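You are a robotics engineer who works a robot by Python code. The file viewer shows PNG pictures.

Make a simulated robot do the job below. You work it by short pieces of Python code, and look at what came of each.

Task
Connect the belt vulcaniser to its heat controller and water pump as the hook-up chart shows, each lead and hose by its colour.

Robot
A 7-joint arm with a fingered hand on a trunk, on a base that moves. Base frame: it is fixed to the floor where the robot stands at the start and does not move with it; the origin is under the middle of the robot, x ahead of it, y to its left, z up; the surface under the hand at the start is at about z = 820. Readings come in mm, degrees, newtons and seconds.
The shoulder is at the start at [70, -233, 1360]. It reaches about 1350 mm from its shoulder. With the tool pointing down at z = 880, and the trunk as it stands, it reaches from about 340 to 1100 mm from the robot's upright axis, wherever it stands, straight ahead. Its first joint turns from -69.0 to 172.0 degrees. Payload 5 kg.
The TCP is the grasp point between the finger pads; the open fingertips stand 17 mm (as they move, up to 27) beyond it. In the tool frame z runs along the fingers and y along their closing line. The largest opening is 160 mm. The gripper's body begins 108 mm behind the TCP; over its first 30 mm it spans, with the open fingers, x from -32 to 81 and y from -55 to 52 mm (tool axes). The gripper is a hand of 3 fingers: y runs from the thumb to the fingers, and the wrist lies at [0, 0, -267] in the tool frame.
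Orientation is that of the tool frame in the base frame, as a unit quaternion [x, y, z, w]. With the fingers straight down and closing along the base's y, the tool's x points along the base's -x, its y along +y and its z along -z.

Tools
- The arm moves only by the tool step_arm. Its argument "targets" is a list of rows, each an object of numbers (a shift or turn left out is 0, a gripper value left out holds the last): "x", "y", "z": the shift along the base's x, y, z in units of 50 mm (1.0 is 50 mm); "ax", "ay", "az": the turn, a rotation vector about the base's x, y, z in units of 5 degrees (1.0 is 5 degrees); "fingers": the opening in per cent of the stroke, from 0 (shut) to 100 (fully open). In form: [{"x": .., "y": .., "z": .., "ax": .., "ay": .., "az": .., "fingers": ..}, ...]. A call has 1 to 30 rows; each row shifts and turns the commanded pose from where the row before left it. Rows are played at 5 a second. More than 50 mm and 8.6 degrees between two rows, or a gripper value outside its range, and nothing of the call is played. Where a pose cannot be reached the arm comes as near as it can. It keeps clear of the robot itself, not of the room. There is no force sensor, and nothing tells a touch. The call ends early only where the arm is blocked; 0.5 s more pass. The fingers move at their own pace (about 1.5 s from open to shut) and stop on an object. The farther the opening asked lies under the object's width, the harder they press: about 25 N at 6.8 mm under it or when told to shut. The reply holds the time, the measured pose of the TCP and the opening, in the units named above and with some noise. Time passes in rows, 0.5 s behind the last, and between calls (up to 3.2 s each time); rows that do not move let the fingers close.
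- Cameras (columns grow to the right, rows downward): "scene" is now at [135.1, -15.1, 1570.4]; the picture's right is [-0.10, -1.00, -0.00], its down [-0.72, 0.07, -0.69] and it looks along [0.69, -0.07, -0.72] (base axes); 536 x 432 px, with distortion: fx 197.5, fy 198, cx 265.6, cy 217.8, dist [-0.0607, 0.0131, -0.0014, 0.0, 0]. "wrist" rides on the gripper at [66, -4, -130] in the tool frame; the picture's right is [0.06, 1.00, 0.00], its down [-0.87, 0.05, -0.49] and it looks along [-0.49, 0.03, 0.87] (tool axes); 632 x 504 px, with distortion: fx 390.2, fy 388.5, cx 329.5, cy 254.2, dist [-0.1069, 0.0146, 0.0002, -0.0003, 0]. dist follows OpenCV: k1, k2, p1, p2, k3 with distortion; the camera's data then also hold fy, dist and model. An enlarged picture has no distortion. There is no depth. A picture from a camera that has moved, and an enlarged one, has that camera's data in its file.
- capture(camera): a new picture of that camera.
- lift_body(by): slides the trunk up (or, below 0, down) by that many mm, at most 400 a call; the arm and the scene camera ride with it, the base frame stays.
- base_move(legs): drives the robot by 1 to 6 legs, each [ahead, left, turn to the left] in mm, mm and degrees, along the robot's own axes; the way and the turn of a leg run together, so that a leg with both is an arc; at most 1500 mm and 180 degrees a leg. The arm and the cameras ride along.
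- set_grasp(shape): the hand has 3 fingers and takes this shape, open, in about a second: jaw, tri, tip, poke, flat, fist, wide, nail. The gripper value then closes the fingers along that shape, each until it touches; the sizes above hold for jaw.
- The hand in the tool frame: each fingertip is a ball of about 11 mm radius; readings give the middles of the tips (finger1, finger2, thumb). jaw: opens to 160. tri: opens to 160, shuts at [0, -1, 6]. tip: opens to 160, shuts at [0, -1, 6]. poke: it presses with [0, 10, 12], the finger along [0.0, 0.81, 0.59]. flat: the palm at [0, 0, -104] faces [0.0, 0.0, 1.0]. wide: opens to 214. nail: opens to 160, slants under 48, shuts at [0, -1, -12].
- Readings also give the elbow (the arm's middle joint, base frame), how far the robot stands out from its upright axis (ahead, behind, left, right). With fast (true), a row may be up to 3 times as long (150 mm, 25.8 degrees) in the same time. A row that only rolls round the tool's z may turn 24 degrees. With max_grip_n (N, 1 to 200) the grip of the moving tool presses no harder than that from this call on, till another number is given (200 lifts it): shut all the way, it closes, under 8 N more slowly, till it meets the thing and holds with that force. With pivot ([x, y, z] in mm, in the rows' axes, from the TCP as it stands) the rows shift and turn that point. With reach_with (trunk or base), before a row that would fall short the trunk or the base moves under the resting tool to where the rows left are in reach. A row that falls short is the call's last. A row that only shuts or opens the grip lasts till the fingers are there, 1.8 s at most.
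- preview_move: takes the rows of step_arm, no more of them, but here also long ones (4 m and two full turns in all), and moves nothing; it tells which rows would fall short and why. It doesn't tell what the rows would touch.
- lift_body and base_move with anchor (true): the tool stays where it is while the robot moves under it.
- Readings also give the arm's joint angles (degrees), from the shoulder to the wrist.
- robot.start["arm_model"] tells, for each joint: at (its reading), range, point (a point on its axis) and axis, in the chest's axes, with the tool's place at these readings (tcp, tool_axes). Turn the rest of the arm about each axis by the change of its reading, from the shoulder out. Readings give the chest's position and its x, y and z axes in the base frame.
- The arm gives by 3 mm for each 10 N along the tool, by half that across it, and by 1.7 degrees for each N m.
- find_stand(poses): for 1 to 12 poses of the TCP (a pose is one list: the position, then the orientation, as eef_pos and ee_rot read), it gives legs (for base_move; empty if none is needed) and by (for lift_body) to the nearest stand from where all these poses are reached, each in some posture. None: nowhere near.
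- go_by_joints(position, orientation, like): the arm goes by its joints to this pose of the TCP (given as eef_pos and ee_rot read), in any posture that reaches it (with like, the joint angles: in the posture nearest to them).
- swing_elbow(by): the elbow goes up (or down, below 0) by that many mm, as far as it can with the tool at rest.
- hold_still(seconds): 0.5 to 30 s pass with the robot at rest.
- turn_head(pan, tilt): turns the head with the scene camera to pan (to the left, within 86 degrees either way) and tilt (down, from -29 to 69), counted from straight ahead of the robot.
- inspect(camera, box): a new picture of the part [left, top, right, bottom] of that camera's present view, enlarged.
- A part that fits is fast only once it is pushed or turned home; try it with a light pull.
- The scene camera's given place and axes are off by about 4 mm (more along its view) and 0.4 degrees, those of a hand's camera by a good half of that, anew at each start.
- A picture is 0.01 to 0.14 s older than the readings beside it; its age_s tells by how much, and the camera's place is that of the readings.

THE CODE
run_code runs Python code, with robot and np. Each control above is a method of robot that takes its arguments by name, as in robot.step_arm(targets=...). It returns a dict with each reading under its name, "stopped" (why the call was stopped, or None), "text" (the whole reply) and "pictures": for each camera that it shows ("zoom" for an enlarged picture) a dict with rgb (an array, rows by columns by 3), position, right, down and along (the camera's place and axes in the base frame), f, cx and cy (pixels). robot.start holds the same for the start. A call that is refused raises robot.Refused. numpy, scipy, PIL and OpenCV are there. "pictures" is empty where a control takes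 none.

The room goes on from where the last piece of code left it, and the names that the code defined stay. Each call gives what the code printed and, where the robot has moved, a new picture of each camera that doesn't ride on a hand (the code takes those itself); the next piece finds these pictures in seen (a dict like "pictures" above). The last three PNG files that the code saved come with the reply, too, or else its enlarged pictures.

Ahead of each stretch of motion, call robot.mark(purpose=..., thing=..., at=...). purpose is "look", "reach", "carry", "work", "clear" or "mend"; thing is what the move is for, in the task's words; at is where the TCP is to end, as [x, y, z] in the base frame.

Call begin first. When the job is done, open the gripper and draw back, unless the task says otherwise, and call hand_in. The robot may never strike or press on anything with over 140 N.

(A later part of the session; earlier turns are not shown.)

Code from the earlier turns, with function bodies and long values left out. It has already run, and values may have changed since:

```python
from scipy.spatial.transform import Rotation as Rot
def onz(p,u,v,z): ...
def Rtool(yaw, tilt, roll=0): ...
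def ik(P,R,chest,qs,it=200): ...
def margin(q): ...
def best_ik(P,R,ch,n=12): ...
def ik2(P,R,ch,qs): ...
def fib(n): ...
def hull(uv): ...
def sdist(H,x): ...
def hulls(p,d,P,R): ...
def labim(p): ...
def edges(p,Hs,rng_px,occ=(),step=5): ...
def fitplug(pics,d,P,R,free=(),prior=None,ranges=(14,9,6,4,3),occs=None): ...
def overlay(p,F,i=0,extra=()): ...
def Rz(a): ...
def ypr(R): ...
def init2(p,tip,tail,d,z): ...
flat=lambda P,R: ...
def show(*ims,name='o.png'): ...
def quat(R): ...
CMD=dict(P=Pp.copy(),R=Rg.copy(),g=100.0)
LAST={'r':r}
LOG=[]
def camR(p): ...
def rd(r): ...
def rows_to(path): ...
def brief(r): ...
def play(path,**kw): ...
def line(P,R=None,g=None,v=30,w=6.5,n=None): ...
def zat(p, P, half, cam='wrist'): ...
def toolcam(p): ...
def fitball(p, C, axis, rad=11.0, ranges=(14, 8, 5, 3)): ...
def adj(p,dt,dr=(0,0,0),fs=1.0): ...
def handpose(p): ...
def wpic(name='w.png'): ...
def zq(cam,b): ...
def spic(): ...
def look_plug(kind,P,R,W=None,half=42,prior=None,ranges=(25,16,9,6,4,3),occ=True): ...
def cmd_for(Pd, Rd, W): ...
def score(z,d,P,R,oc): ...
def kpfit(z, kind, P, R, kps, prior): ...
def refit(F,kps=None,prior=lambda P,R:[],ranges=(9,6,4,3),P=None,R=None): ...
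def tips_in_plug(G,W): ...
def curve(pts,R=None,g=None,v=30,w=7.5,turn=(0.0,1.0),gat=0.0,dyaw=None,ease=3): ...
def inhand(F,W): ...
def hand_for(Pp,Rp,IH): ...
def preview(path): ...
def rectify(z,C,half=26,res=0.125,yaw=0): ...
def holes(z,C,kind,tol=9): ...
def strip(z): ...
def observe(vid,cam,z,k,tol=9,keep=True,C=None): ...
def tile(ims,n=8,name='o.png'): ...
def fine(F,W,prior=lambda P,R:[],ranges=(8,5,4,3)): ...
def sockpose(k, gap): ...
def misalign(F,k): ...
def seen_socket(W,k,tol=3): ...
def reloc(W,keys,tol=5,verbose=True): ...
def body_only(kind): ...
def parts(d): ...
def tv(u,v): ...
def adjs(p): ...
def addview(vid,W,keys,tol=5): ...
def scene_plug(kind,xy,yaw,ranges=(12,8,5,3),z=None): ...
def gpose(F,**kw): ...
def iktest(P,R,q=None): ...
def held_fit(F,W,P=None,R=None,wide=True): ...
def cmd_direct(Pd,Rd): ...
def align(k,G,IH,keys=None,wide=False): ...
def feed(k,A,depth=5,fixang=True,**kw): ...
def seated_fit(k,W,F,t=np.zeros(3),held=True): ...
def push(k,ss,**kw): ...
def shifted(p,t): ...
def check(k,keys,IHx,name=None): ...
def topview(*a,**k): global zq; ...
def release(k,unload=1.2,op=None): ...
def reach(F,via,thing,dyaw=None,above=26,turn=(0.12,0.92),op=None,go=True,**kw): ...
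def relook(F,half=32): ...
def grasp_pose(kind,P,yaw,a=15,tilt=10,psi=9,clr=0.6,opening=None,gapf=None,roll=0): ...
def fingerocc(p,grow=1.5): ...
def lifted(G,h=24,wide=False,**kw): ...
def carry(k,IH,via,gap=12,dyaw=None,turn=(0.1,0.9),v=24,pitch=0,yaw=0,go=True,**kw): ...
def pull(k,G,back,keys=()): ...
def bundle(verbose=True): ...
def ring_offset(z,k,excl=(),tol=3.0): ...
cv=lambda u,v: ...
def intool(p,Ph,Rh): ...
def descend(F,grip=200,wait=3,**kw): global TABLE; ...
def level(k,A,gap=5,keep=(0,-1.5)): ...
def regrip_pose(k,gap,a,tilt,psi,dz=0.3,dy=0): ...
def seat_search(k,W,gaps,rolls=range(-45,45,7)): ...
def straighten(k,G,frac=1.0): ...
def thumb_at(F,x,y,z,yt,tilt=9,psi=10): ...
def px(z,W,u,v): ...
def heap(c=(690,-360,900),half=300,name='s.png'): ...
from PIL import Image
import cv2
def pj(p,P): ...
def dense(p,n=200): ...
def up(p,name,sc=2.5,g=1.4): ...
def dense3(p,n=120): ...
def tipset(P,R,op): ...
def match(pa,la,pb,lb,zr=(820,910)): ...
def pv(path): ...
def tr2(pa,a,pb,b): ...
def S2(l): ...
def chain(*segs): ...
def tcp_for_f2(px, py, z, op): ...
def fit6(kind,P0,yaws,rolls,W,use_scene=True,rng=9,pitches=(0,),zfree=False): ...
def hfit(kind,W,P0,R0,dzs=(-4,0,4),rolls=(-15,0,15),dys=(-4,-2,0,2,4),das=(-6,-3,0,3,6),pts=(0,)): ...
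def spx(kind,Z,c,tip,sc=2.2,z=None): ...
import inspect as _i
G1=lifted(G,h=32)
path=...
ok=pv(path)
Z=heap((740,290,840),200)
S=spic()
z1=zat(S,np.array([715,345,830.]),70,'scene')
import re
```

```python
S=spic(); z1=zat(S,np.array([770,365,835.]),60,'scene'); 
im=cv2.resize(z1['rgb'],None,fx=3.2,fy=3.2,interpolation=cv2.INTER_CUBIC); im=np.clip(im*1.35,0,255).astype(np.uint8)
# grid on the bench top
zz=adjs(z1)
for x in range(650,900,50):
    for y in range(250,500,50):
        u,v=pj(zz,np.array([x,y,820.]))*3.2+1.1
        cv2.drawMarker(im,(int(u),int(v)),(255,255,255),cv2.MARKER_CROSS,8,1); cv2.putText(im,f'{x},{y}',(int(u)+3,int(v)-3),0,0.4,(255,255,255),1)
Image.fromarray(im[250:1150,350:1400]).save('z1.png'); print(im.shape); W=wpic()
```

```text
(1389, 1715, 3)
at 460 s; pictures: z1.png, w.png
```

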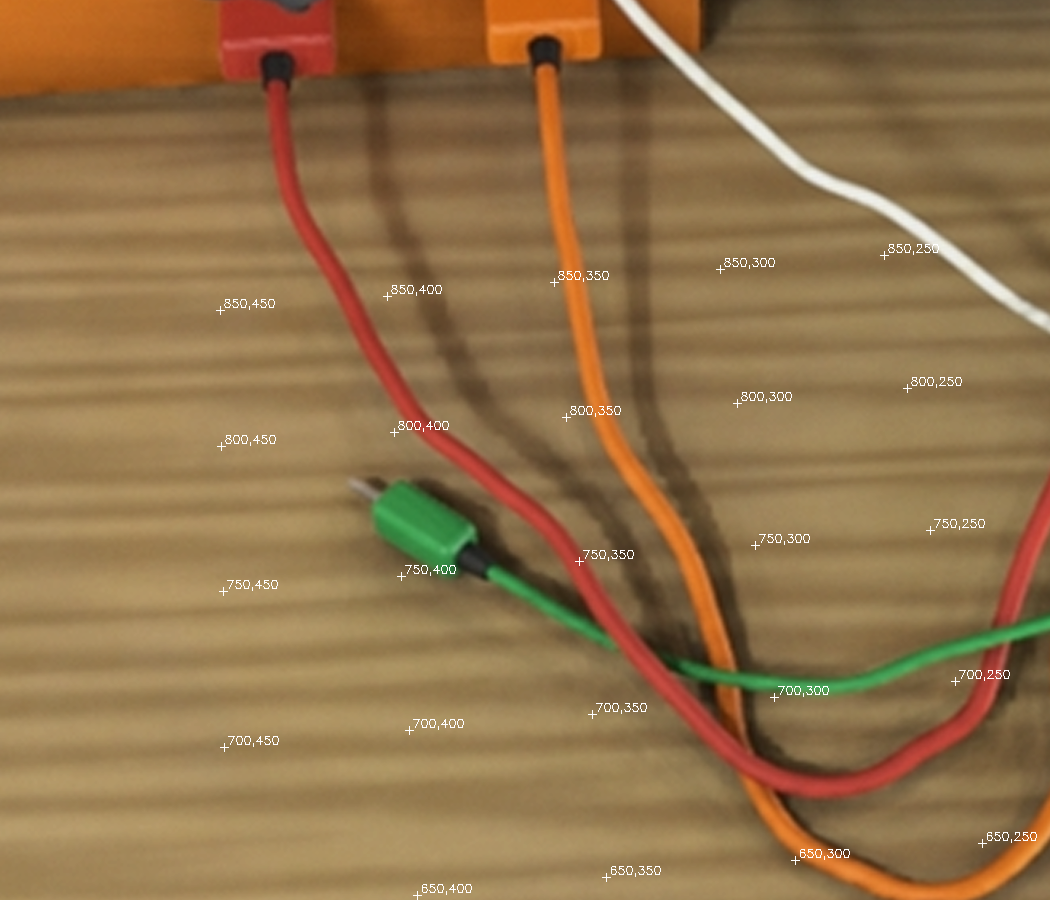

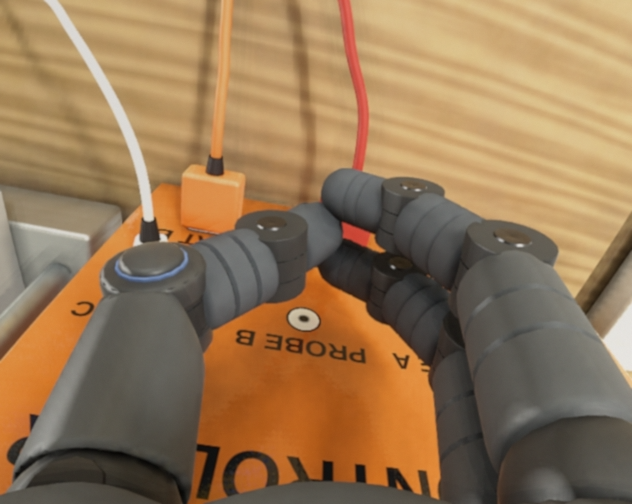

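```python
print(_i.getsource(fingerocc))
sh=[re.search(r'shape: (\w+)',t).group(1) for t in LOG]; print([(i,s) for i,s in enumerate(sh) if i==0 or s!=sh[i-1]])
print(robot.start['text'][:1500])
Image.fromarray(robot.start['pictures']['wrist']['rgb']).save('w0.png')
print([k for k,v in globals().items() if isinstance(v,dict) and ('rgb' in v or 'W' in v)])
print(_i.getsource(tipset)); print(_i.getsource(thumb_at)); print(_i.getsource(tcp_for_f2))
```

```text
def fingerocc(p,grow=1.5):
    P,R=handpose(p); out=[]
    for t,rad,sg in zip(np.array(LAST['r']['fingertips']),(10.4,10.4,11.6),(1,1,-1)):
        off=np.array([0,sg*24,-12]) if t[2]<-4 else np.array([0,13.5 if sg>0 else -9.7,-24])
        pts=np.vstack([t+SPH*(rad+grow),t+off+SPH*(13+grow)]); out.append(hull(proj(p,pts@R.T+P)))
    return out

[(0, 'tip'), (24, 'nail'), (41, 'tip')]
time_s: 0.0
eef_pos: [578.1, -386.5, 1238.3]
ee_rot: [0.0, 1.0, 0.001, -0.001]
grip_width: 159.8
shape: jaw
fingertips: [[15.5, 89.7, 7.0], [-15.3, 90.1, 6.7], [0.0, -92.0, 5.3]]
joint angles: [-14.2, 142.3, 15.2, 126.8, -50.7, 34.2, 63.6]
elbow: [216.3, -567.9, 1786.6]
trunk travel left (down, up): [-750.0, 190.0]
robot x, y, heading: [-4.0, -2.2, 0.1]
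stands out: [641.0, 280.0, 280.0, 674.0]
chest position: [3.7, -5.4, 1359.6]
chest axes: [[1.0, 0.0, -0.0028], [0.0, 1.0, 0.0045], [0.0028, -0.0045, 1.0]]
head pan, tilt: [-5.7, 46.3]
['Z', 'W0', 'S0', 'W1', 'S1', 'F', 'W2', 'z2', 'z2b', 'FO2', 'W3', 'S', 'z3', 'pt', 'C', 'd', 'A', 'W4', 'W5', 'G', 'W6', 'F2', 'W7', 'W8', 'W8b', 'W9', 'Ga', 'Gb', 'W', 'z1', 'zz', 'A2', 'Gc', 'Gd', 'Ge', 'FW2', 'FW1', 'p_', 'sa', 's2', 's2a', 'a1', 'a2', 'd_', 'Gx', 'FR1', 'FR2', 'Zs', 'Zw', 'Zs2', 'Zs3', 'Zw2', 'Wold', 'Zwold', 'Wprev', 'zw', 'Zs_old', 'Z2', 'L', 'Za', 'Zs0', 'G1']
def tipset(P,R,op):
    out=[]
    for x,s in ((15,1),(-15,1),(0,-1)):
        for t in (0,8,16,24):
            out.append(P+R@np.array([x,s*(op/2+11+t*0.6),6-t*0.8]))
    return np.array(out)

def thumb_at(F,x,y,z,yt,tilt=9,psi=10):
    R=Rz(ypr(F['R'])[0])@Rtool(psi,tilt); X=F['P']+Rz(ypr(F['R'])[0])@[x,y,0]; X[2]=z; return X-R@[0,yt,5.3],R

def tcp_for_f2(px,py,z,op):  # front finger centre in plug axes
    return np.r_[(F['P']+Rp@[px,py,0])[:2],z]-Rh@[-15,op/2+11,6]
at 460 s; pictures: w0.png
```

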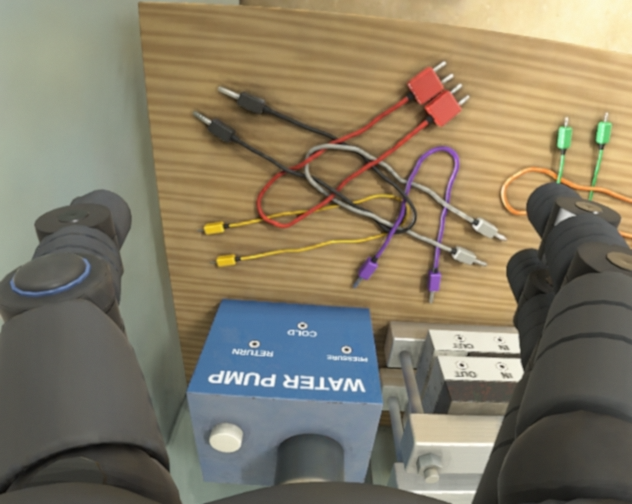

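```python
F=scene_plug('probe',np.array([762.,393.]),52)
yw=ypr(F['R'])[0]; Rp=Rz(yw)
def f2pose(al,lf,z,op,psi,tilt,roll):
    R=Rp@Rot.from_euler('x',roll,degrees=True).as_matrix()@Rtool(psi,tilt)
    X=F['P']+Rp@[al,lf,0]; X[2]=z
    return X-R@[-15,max(op/2+11,7.4) if op>0 else 7.4,6.2],R
P1,R1=f2pose(3,-30,847,0,-3,10,14)
path=curve([(835,400,945),P1+[0,0,42]],R1,turn=(0.2,0.95),v=26)
if pv(path):
    robot.mark(purpose='mend',thing='green lead plug that slipped',at=P1.tolist()); play(path)
    W=wpic(); S=spic(); Zs=adjs(zat(S,np.array([770,365,835.]),60,'scene')); up(Zs,'s.png',1.6,1.35); Zw=zat(W,F['P']+[0,-10,10],75); up(Zw,'zw.png',1.6,1.0)
```

```text
scene probe [759.14 389.81 826.8 ] 58.4 rms 0.75
every row is in reach
t 462.1 stopped None pos [783.8 360.1 890.8] err [-0.11  1.05 -0.01] [ 0.16 -0.2  -0.2 ] w 0.0 q [89.5, 21.2, -123.3, 85.9, -44.5, 13.1, 12.9] tips [[14.8, 7.5, 6.0], [-14.7, 7.3, 6.6], [-0.1, -5.8, 5.5]]
at 462 s; pictures: scene, w.png, s.png, zw.png
```

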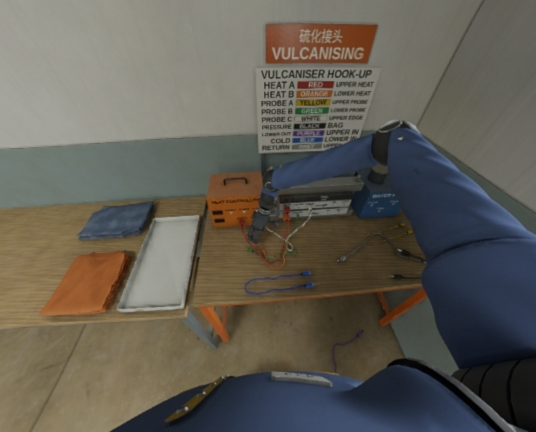

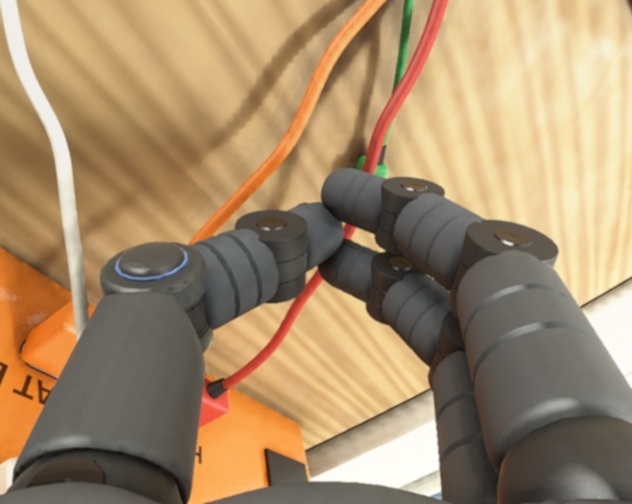

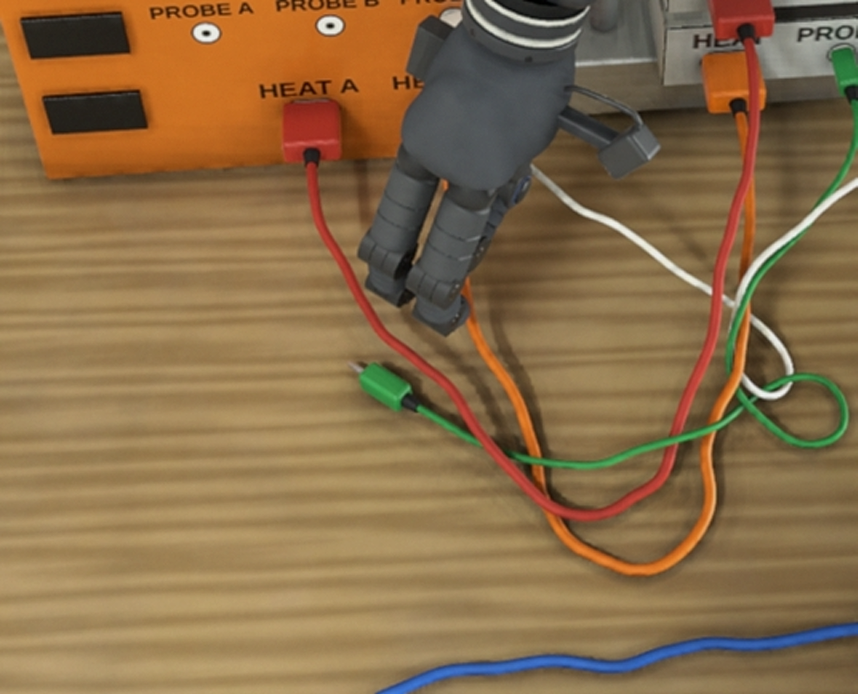

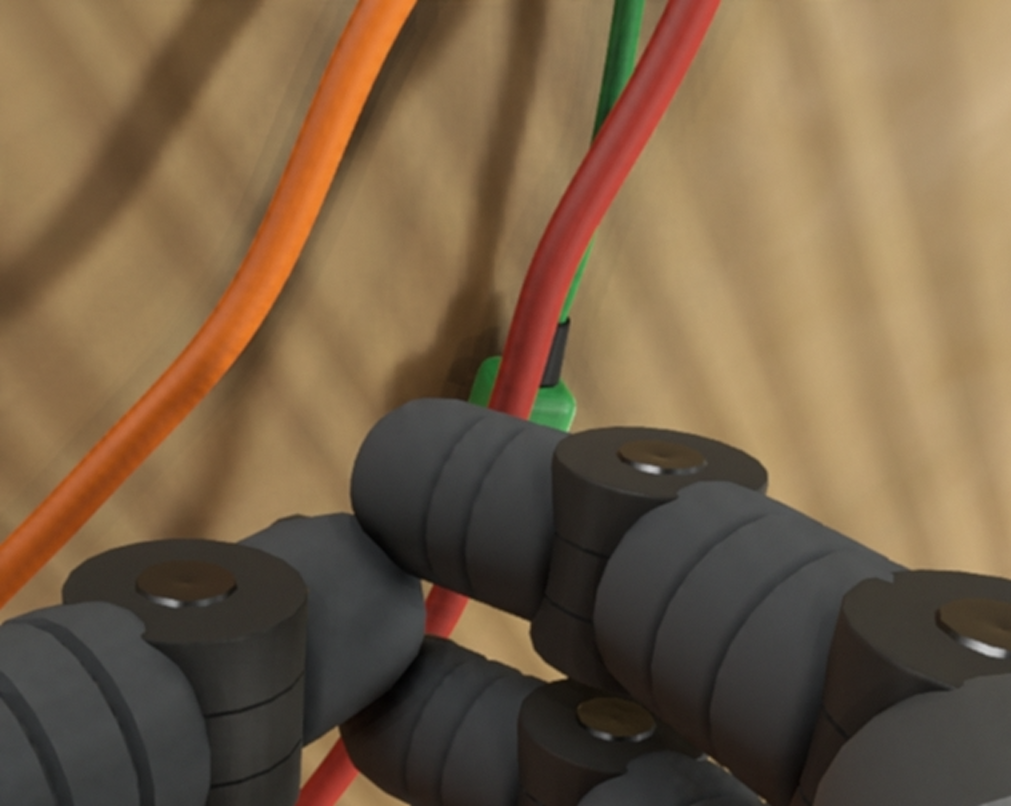

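```python
red_s=np.array([(311,168),(315,215),(345,270),(382,338),(410,358),(445,385),(470,425),(500,462),(545,505)])/1.6
red_w=[(438,10),(420,55),(400,95),(381,128),(372,165),(349,232),(315,282),(295,312),(272,347),(245,372)]
X=match(W,red_w,Zs,red_s,zr=(822,880)); print('red',np.c_[X,((X-F['P'])@Rp)[:,:2]].round(1))
or_s=np.array([(462,270),(478,335),(495,362),(520,395),(530,440),(540,490),(555,530)])/1.6
or_w=[(370,8),(340,45),(315,90),(292,138),(265,172),(230,205),(205,233)]
X2=match(W,or_w,Zs,or_s,zr=(822,880)); print('orange',np.c_[X2,((X2-F['P'])@Rp)[:,:2]].round(1))
print(tr2(Zw,(550,385/1),Zs,(405/1.6,400/1.6)) if False else '', tr2(Zw,(557/1.6,322/1.6),Zs,(417/1.6,407/1.6)))
print([(( (CMD['R']@np.array(t)+CMD['P'])-F['P'])@Rp).round(1) for t in LAST['r']['fingertips']])
```

```text
red [[695.7 330.8 836.  -83.5  23.1]
 [711.  342.  839.  -65.9  15.9]
 [727.3 350.5 843.5 -50.1   6.6]
 [741.8 357.7 846.  -36.4  -2. ]
 [754.  369.1 850.  -20.3  -6.4]
 [781.7 395.4 850.5  16.6 -16.3]
 [812.2 407.7 856.   43.1 -35.8]
 [831.7 415.5 860.   59.9 -48.3]
 [856.1 425.8 864.5  81.5 -63.7]
 [879.5 429.6 867.5  97.  -81.7]]
orange [[720.2 315.4 832.5 -83.8  -5.9]
 [739.2 318.7 840.  -71.  -20.3]
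 [757.5 328.1 840.  -53.4 -30.9]
 [777.1 338.1 844.5 -34.6 -42.3]
 [795.6 342.9 847.  -20.8 -55.7]
 [817.1 344.4 851.   -8.4 -73.1]
 [836.8 349.7 849.    6.6 -87.2]]
 [743.47 375.8  829.27]
[array([-26.3, -27.2,  57.8]), array([  2.8, -30. ,  61.7]), array([-12.5, -41.6,  57.4])]
at 462 s; pictures: none, as the robot has not moved
```

```python
Pa,Ra=f2pose(3,-30,843.5,0,-3,10,14)
path=curve([Pa],Ra,v=16,ease=1.5)
for s,op in zip((.15,.35,.58,.8,.95,1),(7,13,19,25,30,30)):
    P_,R_=f2pose(3,-30+56*s,843.5+3.2*min(1,s*3),op,-3+9*s,10-2*s,14-4*s); path.append((P_,R_,op/1.6))
print([ (p[0]-F['P']).round(1).tolist() for p in path])
if pv(path):
    play(path,max_grip_n=200); W=wpic(); Z=heap((760,350,835),100)
```

```text
[[24.8, -30.8, 56.4], [24.8, -30.8, 41.3], [24.8, -30.8, 26.1], [24.8, -30.8, 18.5], [23.8, -30.2, 18.4], [17.4, -25.7, 19.7], [9.9, -20.1, 19.4], [2.8, -14.6, 19.2], [-1.5, -11.0, 19.0], [-3.7, -9.4, 19.1]]
every row is in reach
t 464.6 stopped None pos [757.7 381.3 845.4] err [ 2.24  0.87 -0.52] [ 0.36 -0.34 -0.45] w 31.5 q [87.8, 17.5, -126.2, 86.5, -42.7, 8.5, 7.0] tips [[14.8, 26.0, 6.9], [-14.8, 29.6, 6.8], [0.5, -26.5, 5.6]]
at 465 s; pictures: scene, w.png, s.png
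```

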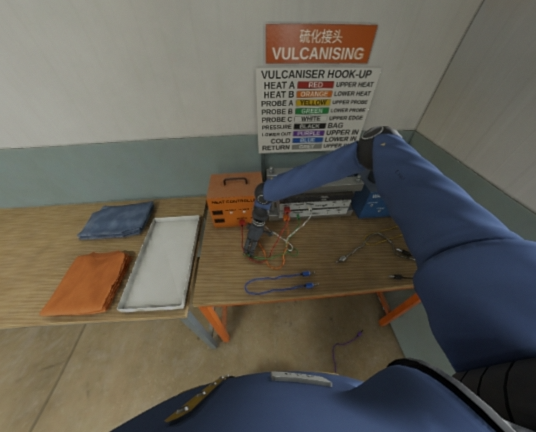

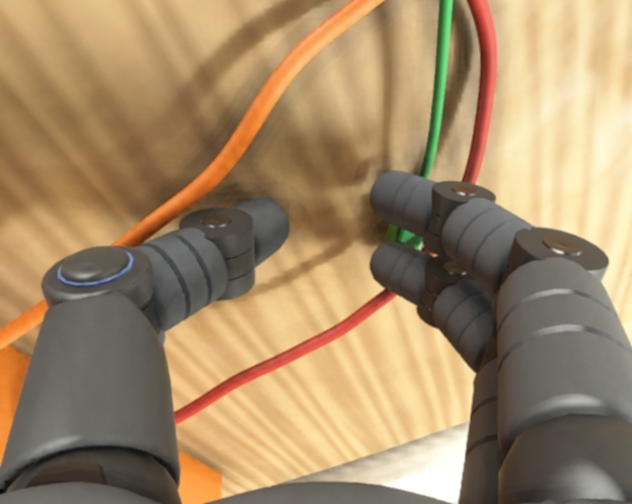

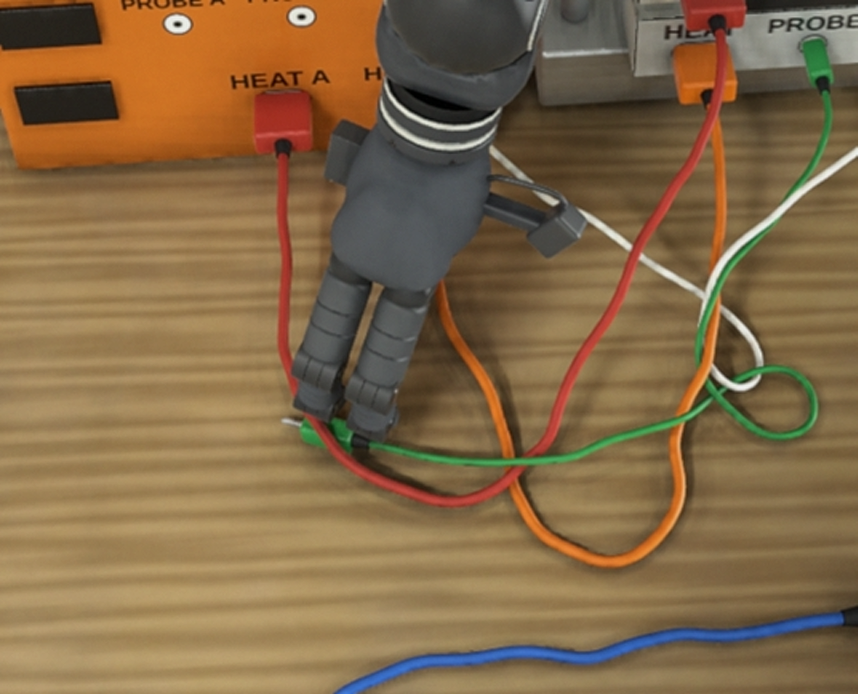

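```python
S=spic(); Zs=adjs(zat(S,np.array([735,405,835.]),40,'scene')); im=np.clip(cv2.resize(Zs['rgb'],None,fx=4,fy=4,interpolation=cv2.INTER_CUBIC)*1.35,0,255).astype(np.uint8)
u,v=(pj(Zs,np.array([735,405,835.]))*4).astype(int); Image.fromarray(im[v-400:v+350,u-450:u+500]).save('s.png'); print(u-450,v-400)
Zw=zat(W,np.array([735,400,830.]),50); up(Zw,'zw.png',1.6,1.1)
Ph,Rh=handpose(W); print((np.array(LAST['r']['fingertips'])@Rh.T+Ph).round(1))
```

```text
630 501
[[726.7 380.8 839.7]
 [737.  408.3 845.1]
 [779.8 370.5 834.1]]
at 465 s; pictures: s.png, zw.png
```

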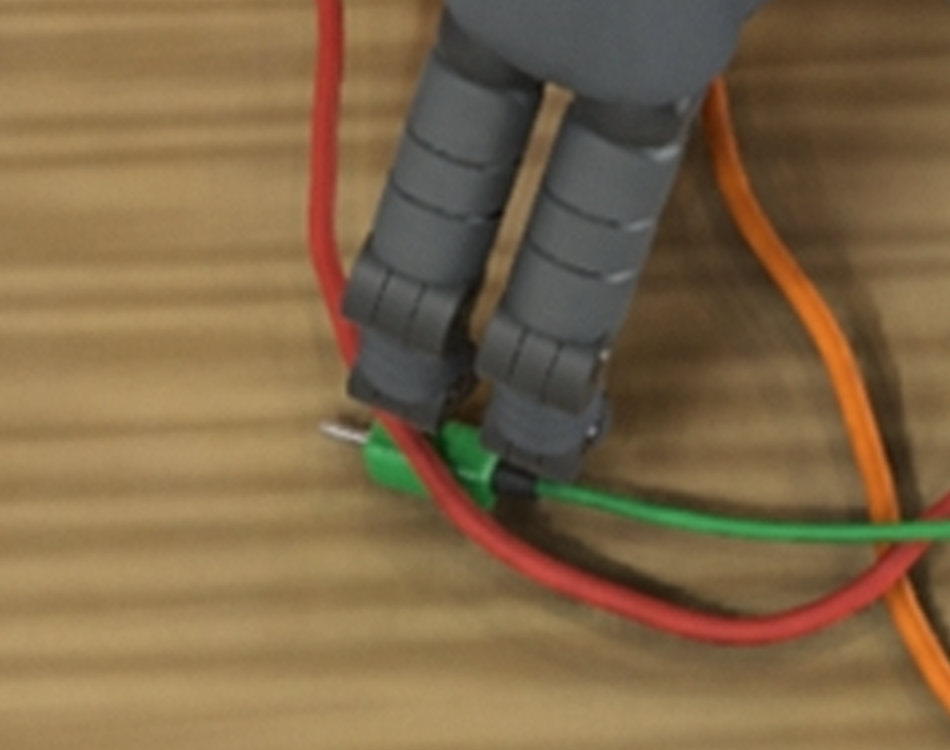

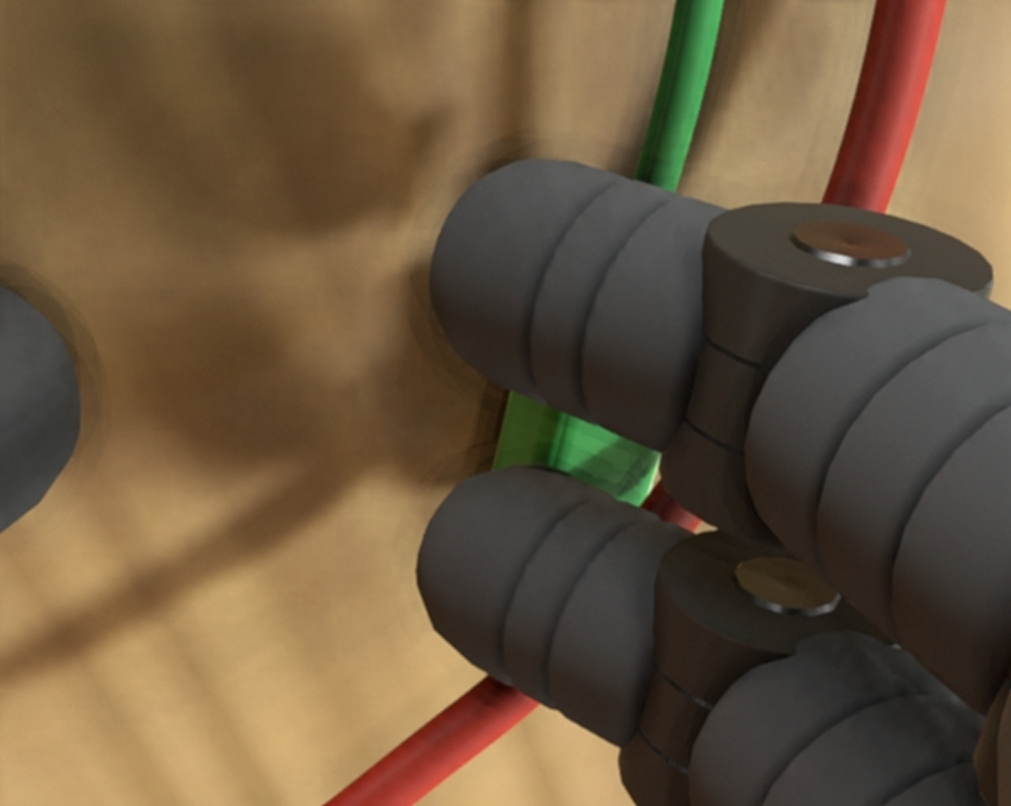

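```python
o=lambda u,v,z: np.ravel(onz(Zs,(u+630)/4,(v+501)/4,z))
tipP=o(320,428,827); tail=o(537,487,827); ax=(tipP-tail); print(tipP,tail,np.linalg.norm(ax),o(530,555,834))
ax/=np.linalg.norm(ax); yw=np.degrees(np.arctan2(ax[1],ax[0])); Pc=(tipP+tail)/2-ax*2.3; print(Pc,yw)
F=dict(F,P=np.r_[Pc[:2],827.3],R=Rz(yw)); Rp=Rz(yw)
print(((np.array(LAST['r']['fingertips'])@Rh.T+Ph-F['P'])@Rp).round(1), ypr(Rp.T@CMD['R']@Rtool(0,0).T))
Pend,Rend=f2pose(4,26,848,30,6,1.5,10)
Pup=CMD['P']+[0,0,5]; Rup=Rp@Rot.from_euler('x',11,degrees=True).as_matrix()@Rtool(-10,3)
path=[(Pup,Rup,None)]+chain(([Pup],Rup,dict(v=10)),([Pend],Rend,dict(v=10,ease=1.5)))[2:]
for P_,R_,_ in path: print(((np.array([[15,26,6.2],[-15,26,6.2],[0,-26.5,5.4]])@R_.T+P_-F['P'])@Rp).round(1).tolist())
```

```text
[736.23 434.46 827.  ] [716.03 387.4  827.  ] 51.21514293193794 [694.61 389.57 834.  ]
[725.22 408.82 827.  ] 66.76408530377248
[[-25.2 -12.4  12.4]
 [  4.1 -11.   17.8]
 [-13.7 -65.3   6.8]] [-3.84 -8.92 10.07]
[[-24.1, -10.0, 22.1], [5.4, -15.4, 22.7], [-18.5, -63.6, 13.3]]
[[-24.5, -10.2, 20.8], [5.0, -15.1, 22.0], [-17.9, -63.8, 12.4]]
[[-24.1, -10.0, 22.1], [5.4, -15.4, 22.7], [-18.5, -63.6, 13.3]]
[[-24.0, -5.6, 21.8], [5.6, -10.4, 22.4], [-17.2, -59.1, 13.1]]
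[[-24.6, 2.7, 21.1], [5.2, 0.2, 21.9], [-13.8, -50.1, 12.7]]
[[-25.5, 10.8, 20.4], [4.5, 10.8, 21.4], [-10.1, -41.0, 12.4]]
[[-26.0, 18.8, 19.7], [3.9, 21.1, 20.9], [-6.8, -31.7, 12.0]]
[[-25.8, 23.0, 19.4], [4.0, 26.0, 20.7], [-5.4, -27.0, 11.8]]
at 465 s; pictures: none, as the robot has not moved
```

```python
Pu,Ru=f2pose(4,-11,848.5,30,-3,2,12)
path=[(Pu,Ru,None)]
for s in (.08,.3,.58,.85,1):
    P_,R_=f2pose(4,-11+38*s,848.5-1.5*s*s,30,-3+8*s,2+s,12-2*s); path.append((P_,R_,None))
print(Pu-CMD['P'])
if pv(path):
    play(path); W=wpic(); Z=heap((740,380,835),100)
```

```text
[-1.38  2.34  2.9 ]
every row is in reach
t 466.6 stopped None pos [723.3 401.2 847.7] err [0.92 0.94 0.1 ] [ 0.05 -0.29 -0.41] w 28.7 q [87.4, 13.7, -124.6, 86.7, -50.4, 8.5, 2.8] tips [[14.9, 26.8, 5.8], [-15.0, 23.0, 6.1], [0.5, -26.5, 5.6]]
at 467 s; pictures: scene, w.png, s.png
```

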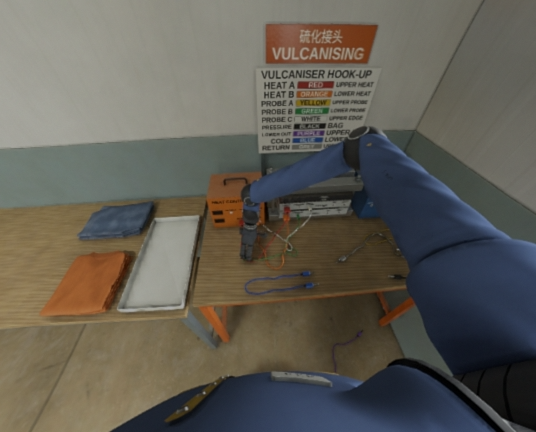

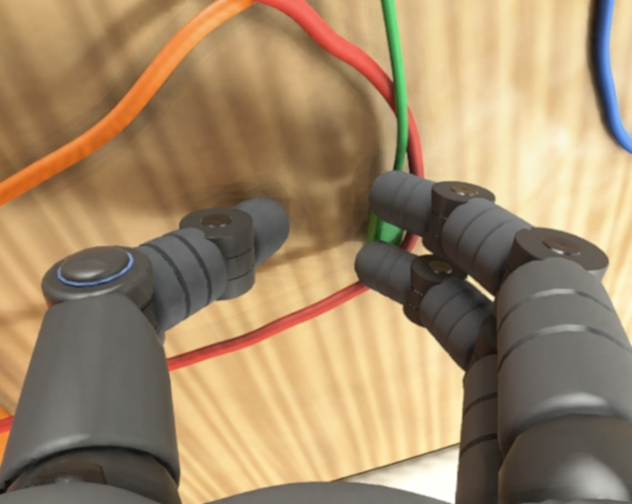

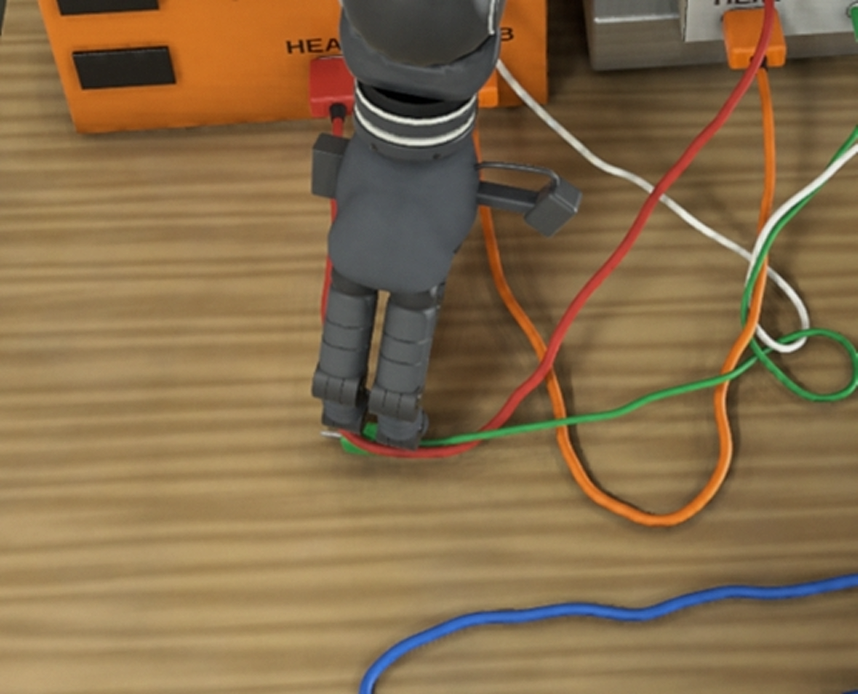

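```python
S=spic(); Zs=adjs(zat(S,np.array([700,400,835.]),40,'scene')); im=np.clip(cv2.resize(Zs['rgb'],None,fx=4,fy=4,interpolation=cv2.INTER_CUBIC)*1.35,0,255).astype(np.uint8)
u,v=(pj(Zs,np.array([700,400,835.]))*4).astype(int); U0,V0=u-350,v-400; Image.fromarray(im[V0:v+300,U0:u+650]).save('s.png'); print(U0,V0)
Zw=zat(W,np.array([705,395,830.]),62); up(Zw,'zw.png',1.6,1.1)
Ph,Rh=handpose(W); print((np.array(LAST['r']['fingertips'])@Rh.T+Ph).round(1))
```

```text
736 491
[[693.5 397.  845.6]
 [706.8 424.  846.8]
 [748.  393.8 837.9]]
at 467 s; pictures: s.png, zw.png
```

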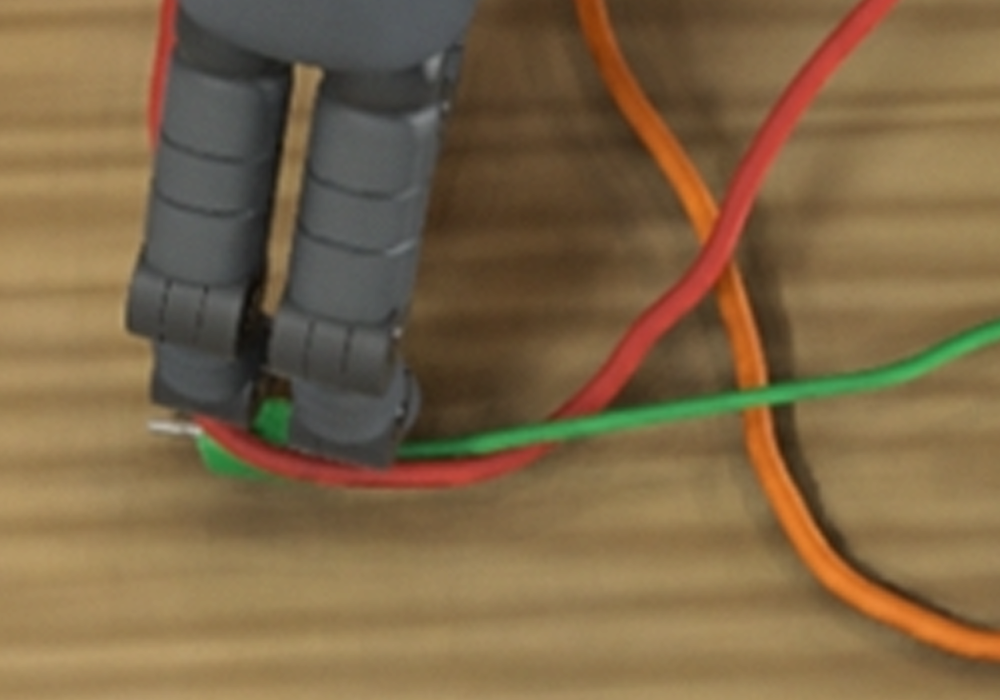

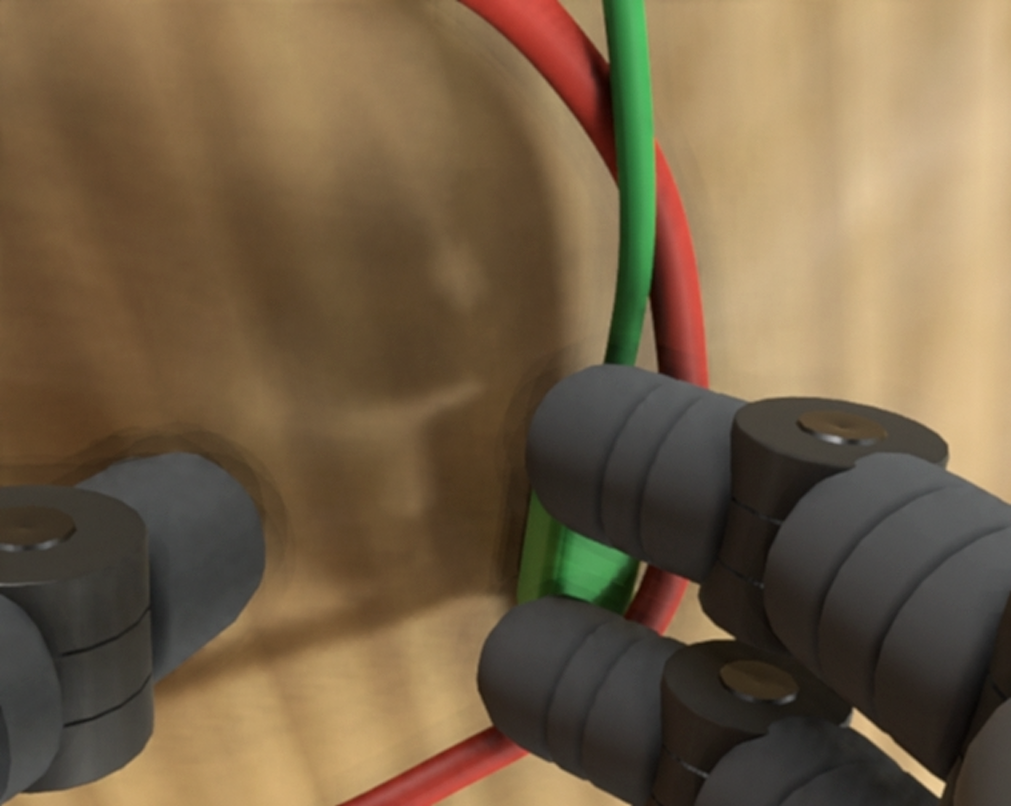

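```python
P0=CMD['P'].copy(); R2=Rtool(92,2)
tgt=np.array([700,285,905.])
path=curve([P0+[18,-13,1],P0+[34,-28,10],P0+[36,-45,42],tgt],R2,g=22/1.6,gat=0.5,turn=(0.35,1),v=16)
if pv(path):
    robot.mark(purpose='mend',thing='green lead cord, to draw it from under the red lead',at=[700,280,840]); play(path); W=wpic(); Z=heap((720,300,835),130)
```

```text
every row is in reach
t 469.9 stopped None pos [700.9 286.  904.6] err [ 0.9  1.  -0.4] [ 0.11 -0.2   0.02] w 21.7 q [92.6, 24.8, -124.8, 102.4, -54.5, -4.5, -16.7] tips [[13.9, 21.1, 5.9], [-14.8, 21.6, 7.2], [-0.3, -23.4, 5.2]]
at 470 s; pictures: scene, w.png, s.png
```

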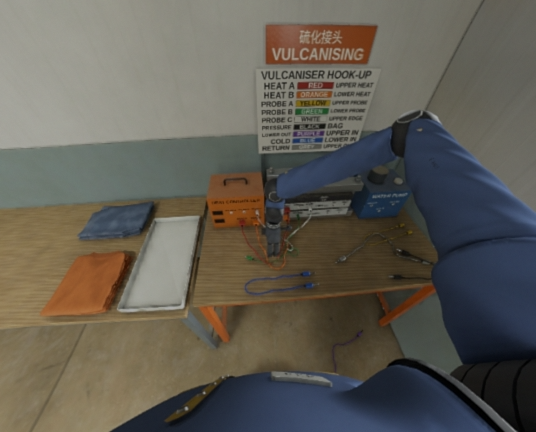

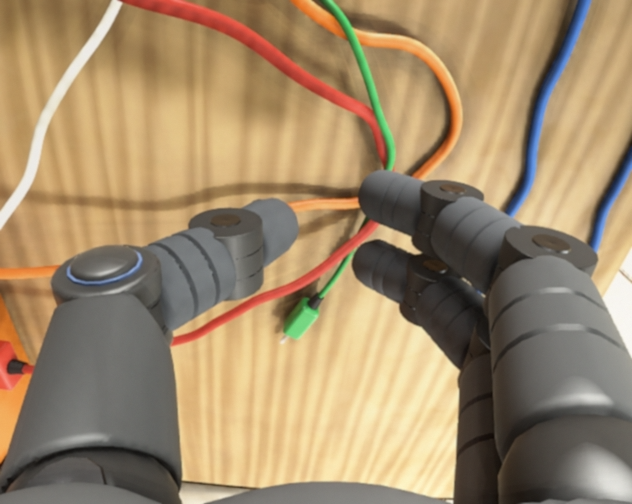

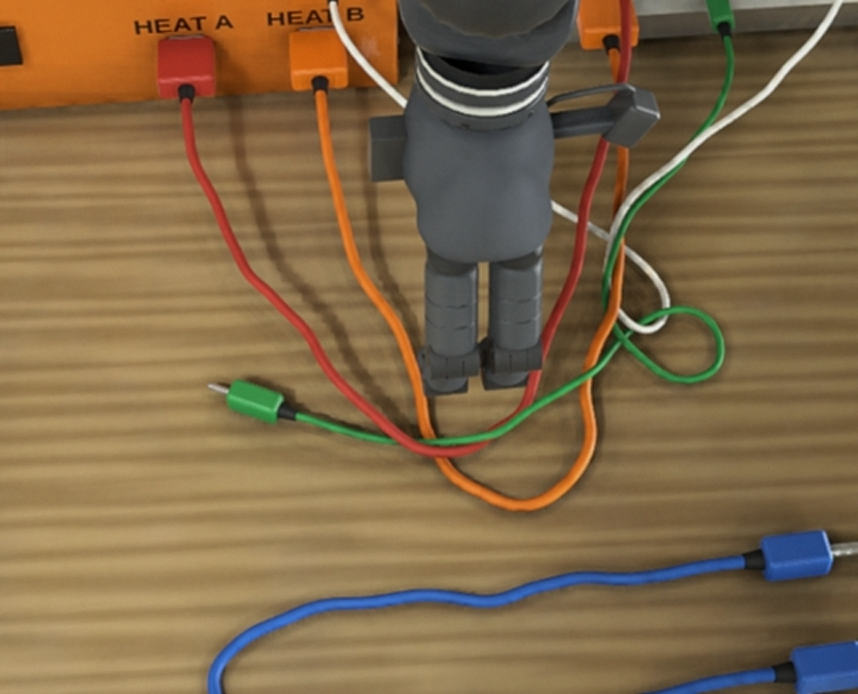

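```python
g_s=np.array([(300,417),(345,432),(385,441),(440,441),(480,438),(505,428),(530,408),(560,392),(590,375),(612,352),(630,335)])/1.6
g_w=[(330,3),(345,25),(358,50),(368,80),(378,110),(388,140),(390,165)]
X=match(W,g_w,Z,g_s,zr=(822,870)); print('green',X.round(1))
r_s=np.array([(582,230),(572,280),(550,330),(535,375),(525,408),(505,430),(480,448),(440,452),(400,432),(360,400),(330,368),(305,330)])/1.6
r_w=[(190,12),(230,28),(270,53),(310,82),(350,103),(373,120),(383,150)]
print('red',match(W,r_w,Z,r_s,zr=(822,890)).round(1))
o_s=np.array([(612,320),(595,360),(587,400),(591,440),(582,475),(560,497),(525,507),(490,497),(455,470)])/1.6
o_w=[(305,5),(330,22),(370,38),(405,43),(435,65),(455,100),(452,135),(430,165)]
print('orange',match(W,o_w,Z,o_s,zr=(822,870)).round(1))
Zw=zat(W,np.array([685,235,835.]),60); up(Zw,'zw.png',1.6,1.0)
```

```text
green [[708.7 205.9 835.5]
 [701.1 214.3 835.5]
 [694.  224.2 838.5]
 [687.8 236.6 840. ]
 [681.2 249.6 841.5]
 [673.  265.  836. ]
 [669.3 278.7 834. ]]
red [[754.2 214.6 889.5]
 [753.  220.1 837. ]
 [732.5 228.4 850.5]
 [714.8 240.4 839.5]
 [697.3 241.4 879. ]
 [681.5 256.8 831. ]
 [672.4 274.4 822. ]]
orange [[720.6 207.3 822. ]
 [708.  213.7 822. ]
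 [689.4 218.5 839.5]
 [671.5 218.9 829. ]
 [665.2 224.6 869.5]
 [638.9 243.2 822. ]
 [636.  261.7 822. ]
 [644.3 280.  822. ]]
at 470 s; pictures: zw.png
```

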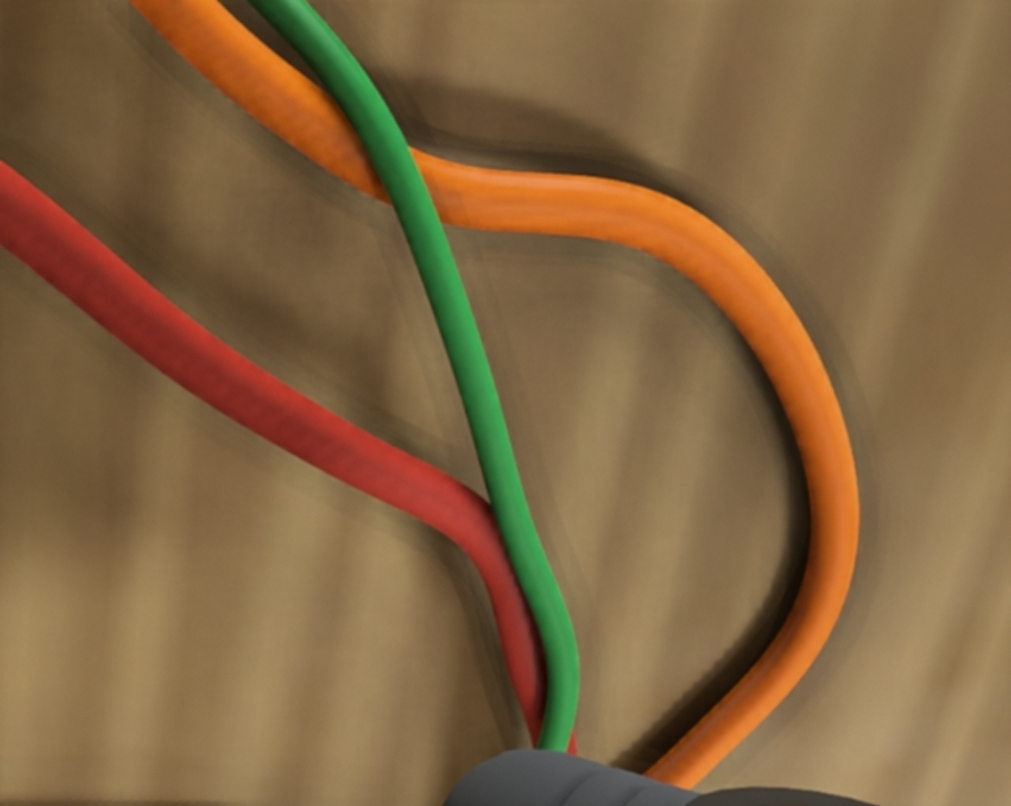

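```python
F=spx('probe',Z,(255,401),(209,386),sc=1.6)
Pg,Rg=gpose(F)
path=curve([(712,360,895),Pg+[0,0,26]],Rg,g=25/1.6,v=26,ease=2)
if pv(path):
    robot.mark(purpose='mend',thing='green lead plug',at=Pg.tolist()); play(path); F=relook(F)
```

```text
guess [709.12 397.5  826.8 ] 64
scene probe [709.36 397.47 826.8 ] 62.5 rms 0.31
every row is in reach
t 471.8 stopped None pos [705.2 389.3 860.9] err [ 0.26  1.34 -1.75] [-0.15 -0.24 -0.15] w 24.3 q [86.2, 16.2, -119.7, 95.2, -57.2, -7.3, 9.5] tips [[14.4, 22.9, 5.7], [-15.0, 22.4, 7.1], [-0.1, -23.9, 4.4]]
relook [711.1  397.33 827.89] [62.36  1.24 -0.42] rms 0.58 score 8.9 hand-cmd [ 2.12  1.37 -1.04]
at 472 s; pictures: scene, f.png, w.png, o.png
```

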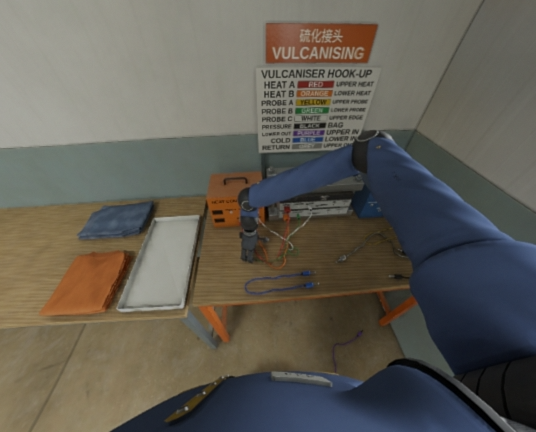

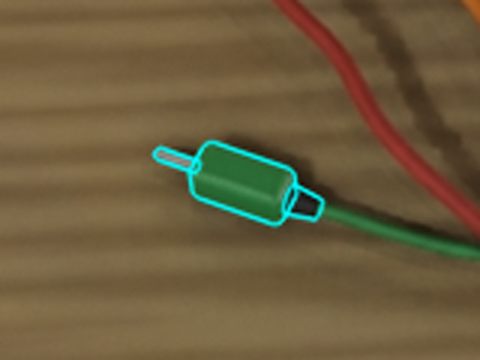

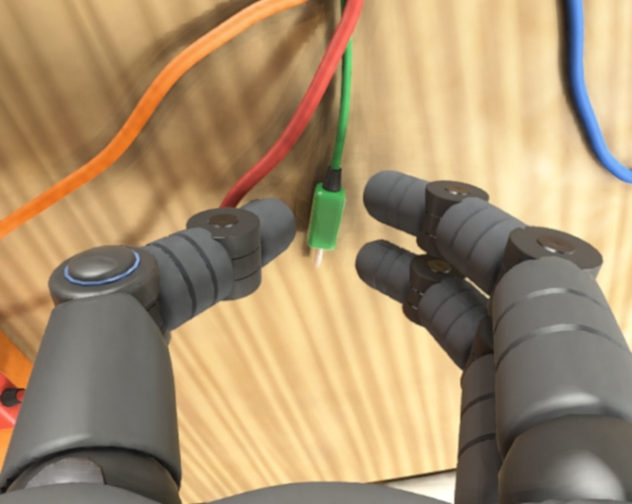

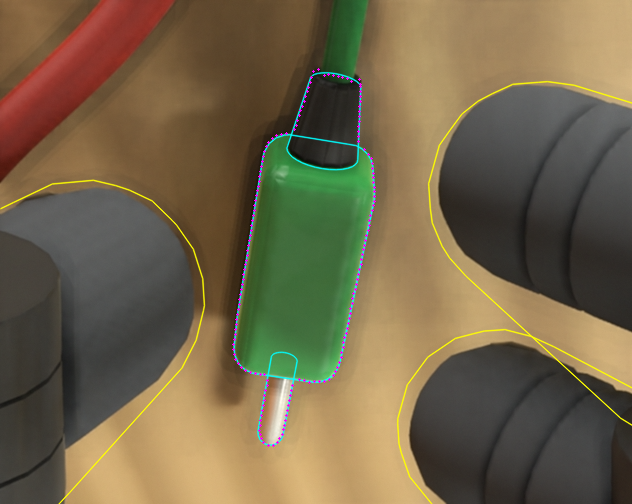

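```python
Wb=F['W']
def trace(p,seed_pts,col,z,half=10):
    # centre of a coloured cord along normals of a seed polyline (pixels)
    im=p['rgb'].astype(float); m=col(im); s=dense(np.array(seed_pts,float),60); t=np.gradient(s,axis=0); t/=np.linalg.norm(t,axis=1)[:,None]; n=np.c_[-t[:,1],t[:,0]]; out=[]
    from scipy.ndimage import map_coordinates
    for a,b in zip(s,n):
        k=np.arange(-half,half+.1,.25); q=a+k[:,None]*b; w=map_coordinates(m,[q[:,1],q[:,0]],order=1,mode='nearest'); w=np.clip(w/ (w.max()+1e-6)-.4,0,.3)
        c=(q*w[:,None]).sum(0)/(w.sum()+1e-9); out.append(np.ravel(onz(p,c[0],c[1],z)))
    return np.array(out)
blue=lambda im: im[...,2]-im[...,0]+40
Bw=trace(Wb,[(573,3),(577,60),(588,120),(605,160),(628,175)],blue,824.5,16); print(Bw[::4].round(1).tolist())
Bs=trace(Z,np.array([(560,580),(500,600),(430,596),(340,603),(270,622),(228,655)])/1.6,blue,824,8); print(Bs[::3].round(1).tolist())
G=descend(F,grip=5,wait=4)
```

```text
[[590.5, 338.9, 824.5], [590.4, 343.8, 824.5], [590.4, 348.6, 824.5], [590.7, 353.4, 824.5], [591.1, 358.4, 824.5], [591.3, 363.5, 824.5], [591.1, 368.8, 824.5], [590.2, 374.3, 824.5], [588.7, 380.1, 824.5], [586.6, 386.2, 824.5], [584.5, 392.4, 824.5], [582.5, 398.7, 824.5], [579.9, 404.9, 824.5], [576.2, 410.7, 824.5], [571.4, 416.3, 824.5]]
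[[588.9, 247.8, 824.0], [587.6, 257.8, 824.0], [585.8, 266.3, 824.0], [583.4, 274.8, 824.0], [582.0, 283.6, 824.0], [583.0, 292.5, 824.0], [585.3, 301.2, 824.0], [587.4, 310.0, 824.0], [588.6, 319.0, 824.0], [588.6, 328.0, 824.0], [587.9, 336.9, 824.0], [587.6, 345.8, 824.0], [588.0, 354.8, 824.0], [588.5, 363.9, 824.0], [587.7, 372.9, 824.0], [585.3, 381.6, 824.0], [582.5, 389.9, 824.0], [579.8, 398.0, 824.0], [576.5, 405.9, 824.0], [571.6, 413.3, 824.0]]
descend by [ -0.41  -1.49 -23.87] to [704.53 386.47 838.78]
t 474.2 stopped None pos [703.5 387.2 839.9] err [-1.03  0.73  1.12] [-0.12 -0.08  0.03] w 7.9 q [84.5, 15.9, -120.2, 93.6, -56.3, -8.0, 8.3] tips [[14.8, 11.9, 6.3], [-14.8, 13.5, 6.4], [0.0, -16.9, 4.8]]
held [710.06 397.99 829.01] [63.69  0.93 -2.9 ] rms 0.44 score 8.1 tips [[-26.0, 11.3, 2.9], [3.3, 15.3, 4.8], [-8.9, -16.3, 4.0]]
fine probe P [710.11 398.22 828.73] ypr [63.65  0.51 -2.88] rms 0.51 n 202
tips [[-26.2, 11.2, 3.4], [3.1, 15.2, 5.0], [-9.1, -16.4, 4.4]] hand-cmd [ 0.18  2.46 -0.01]
at 474 s; pictures: scene, w.png, o.png
```

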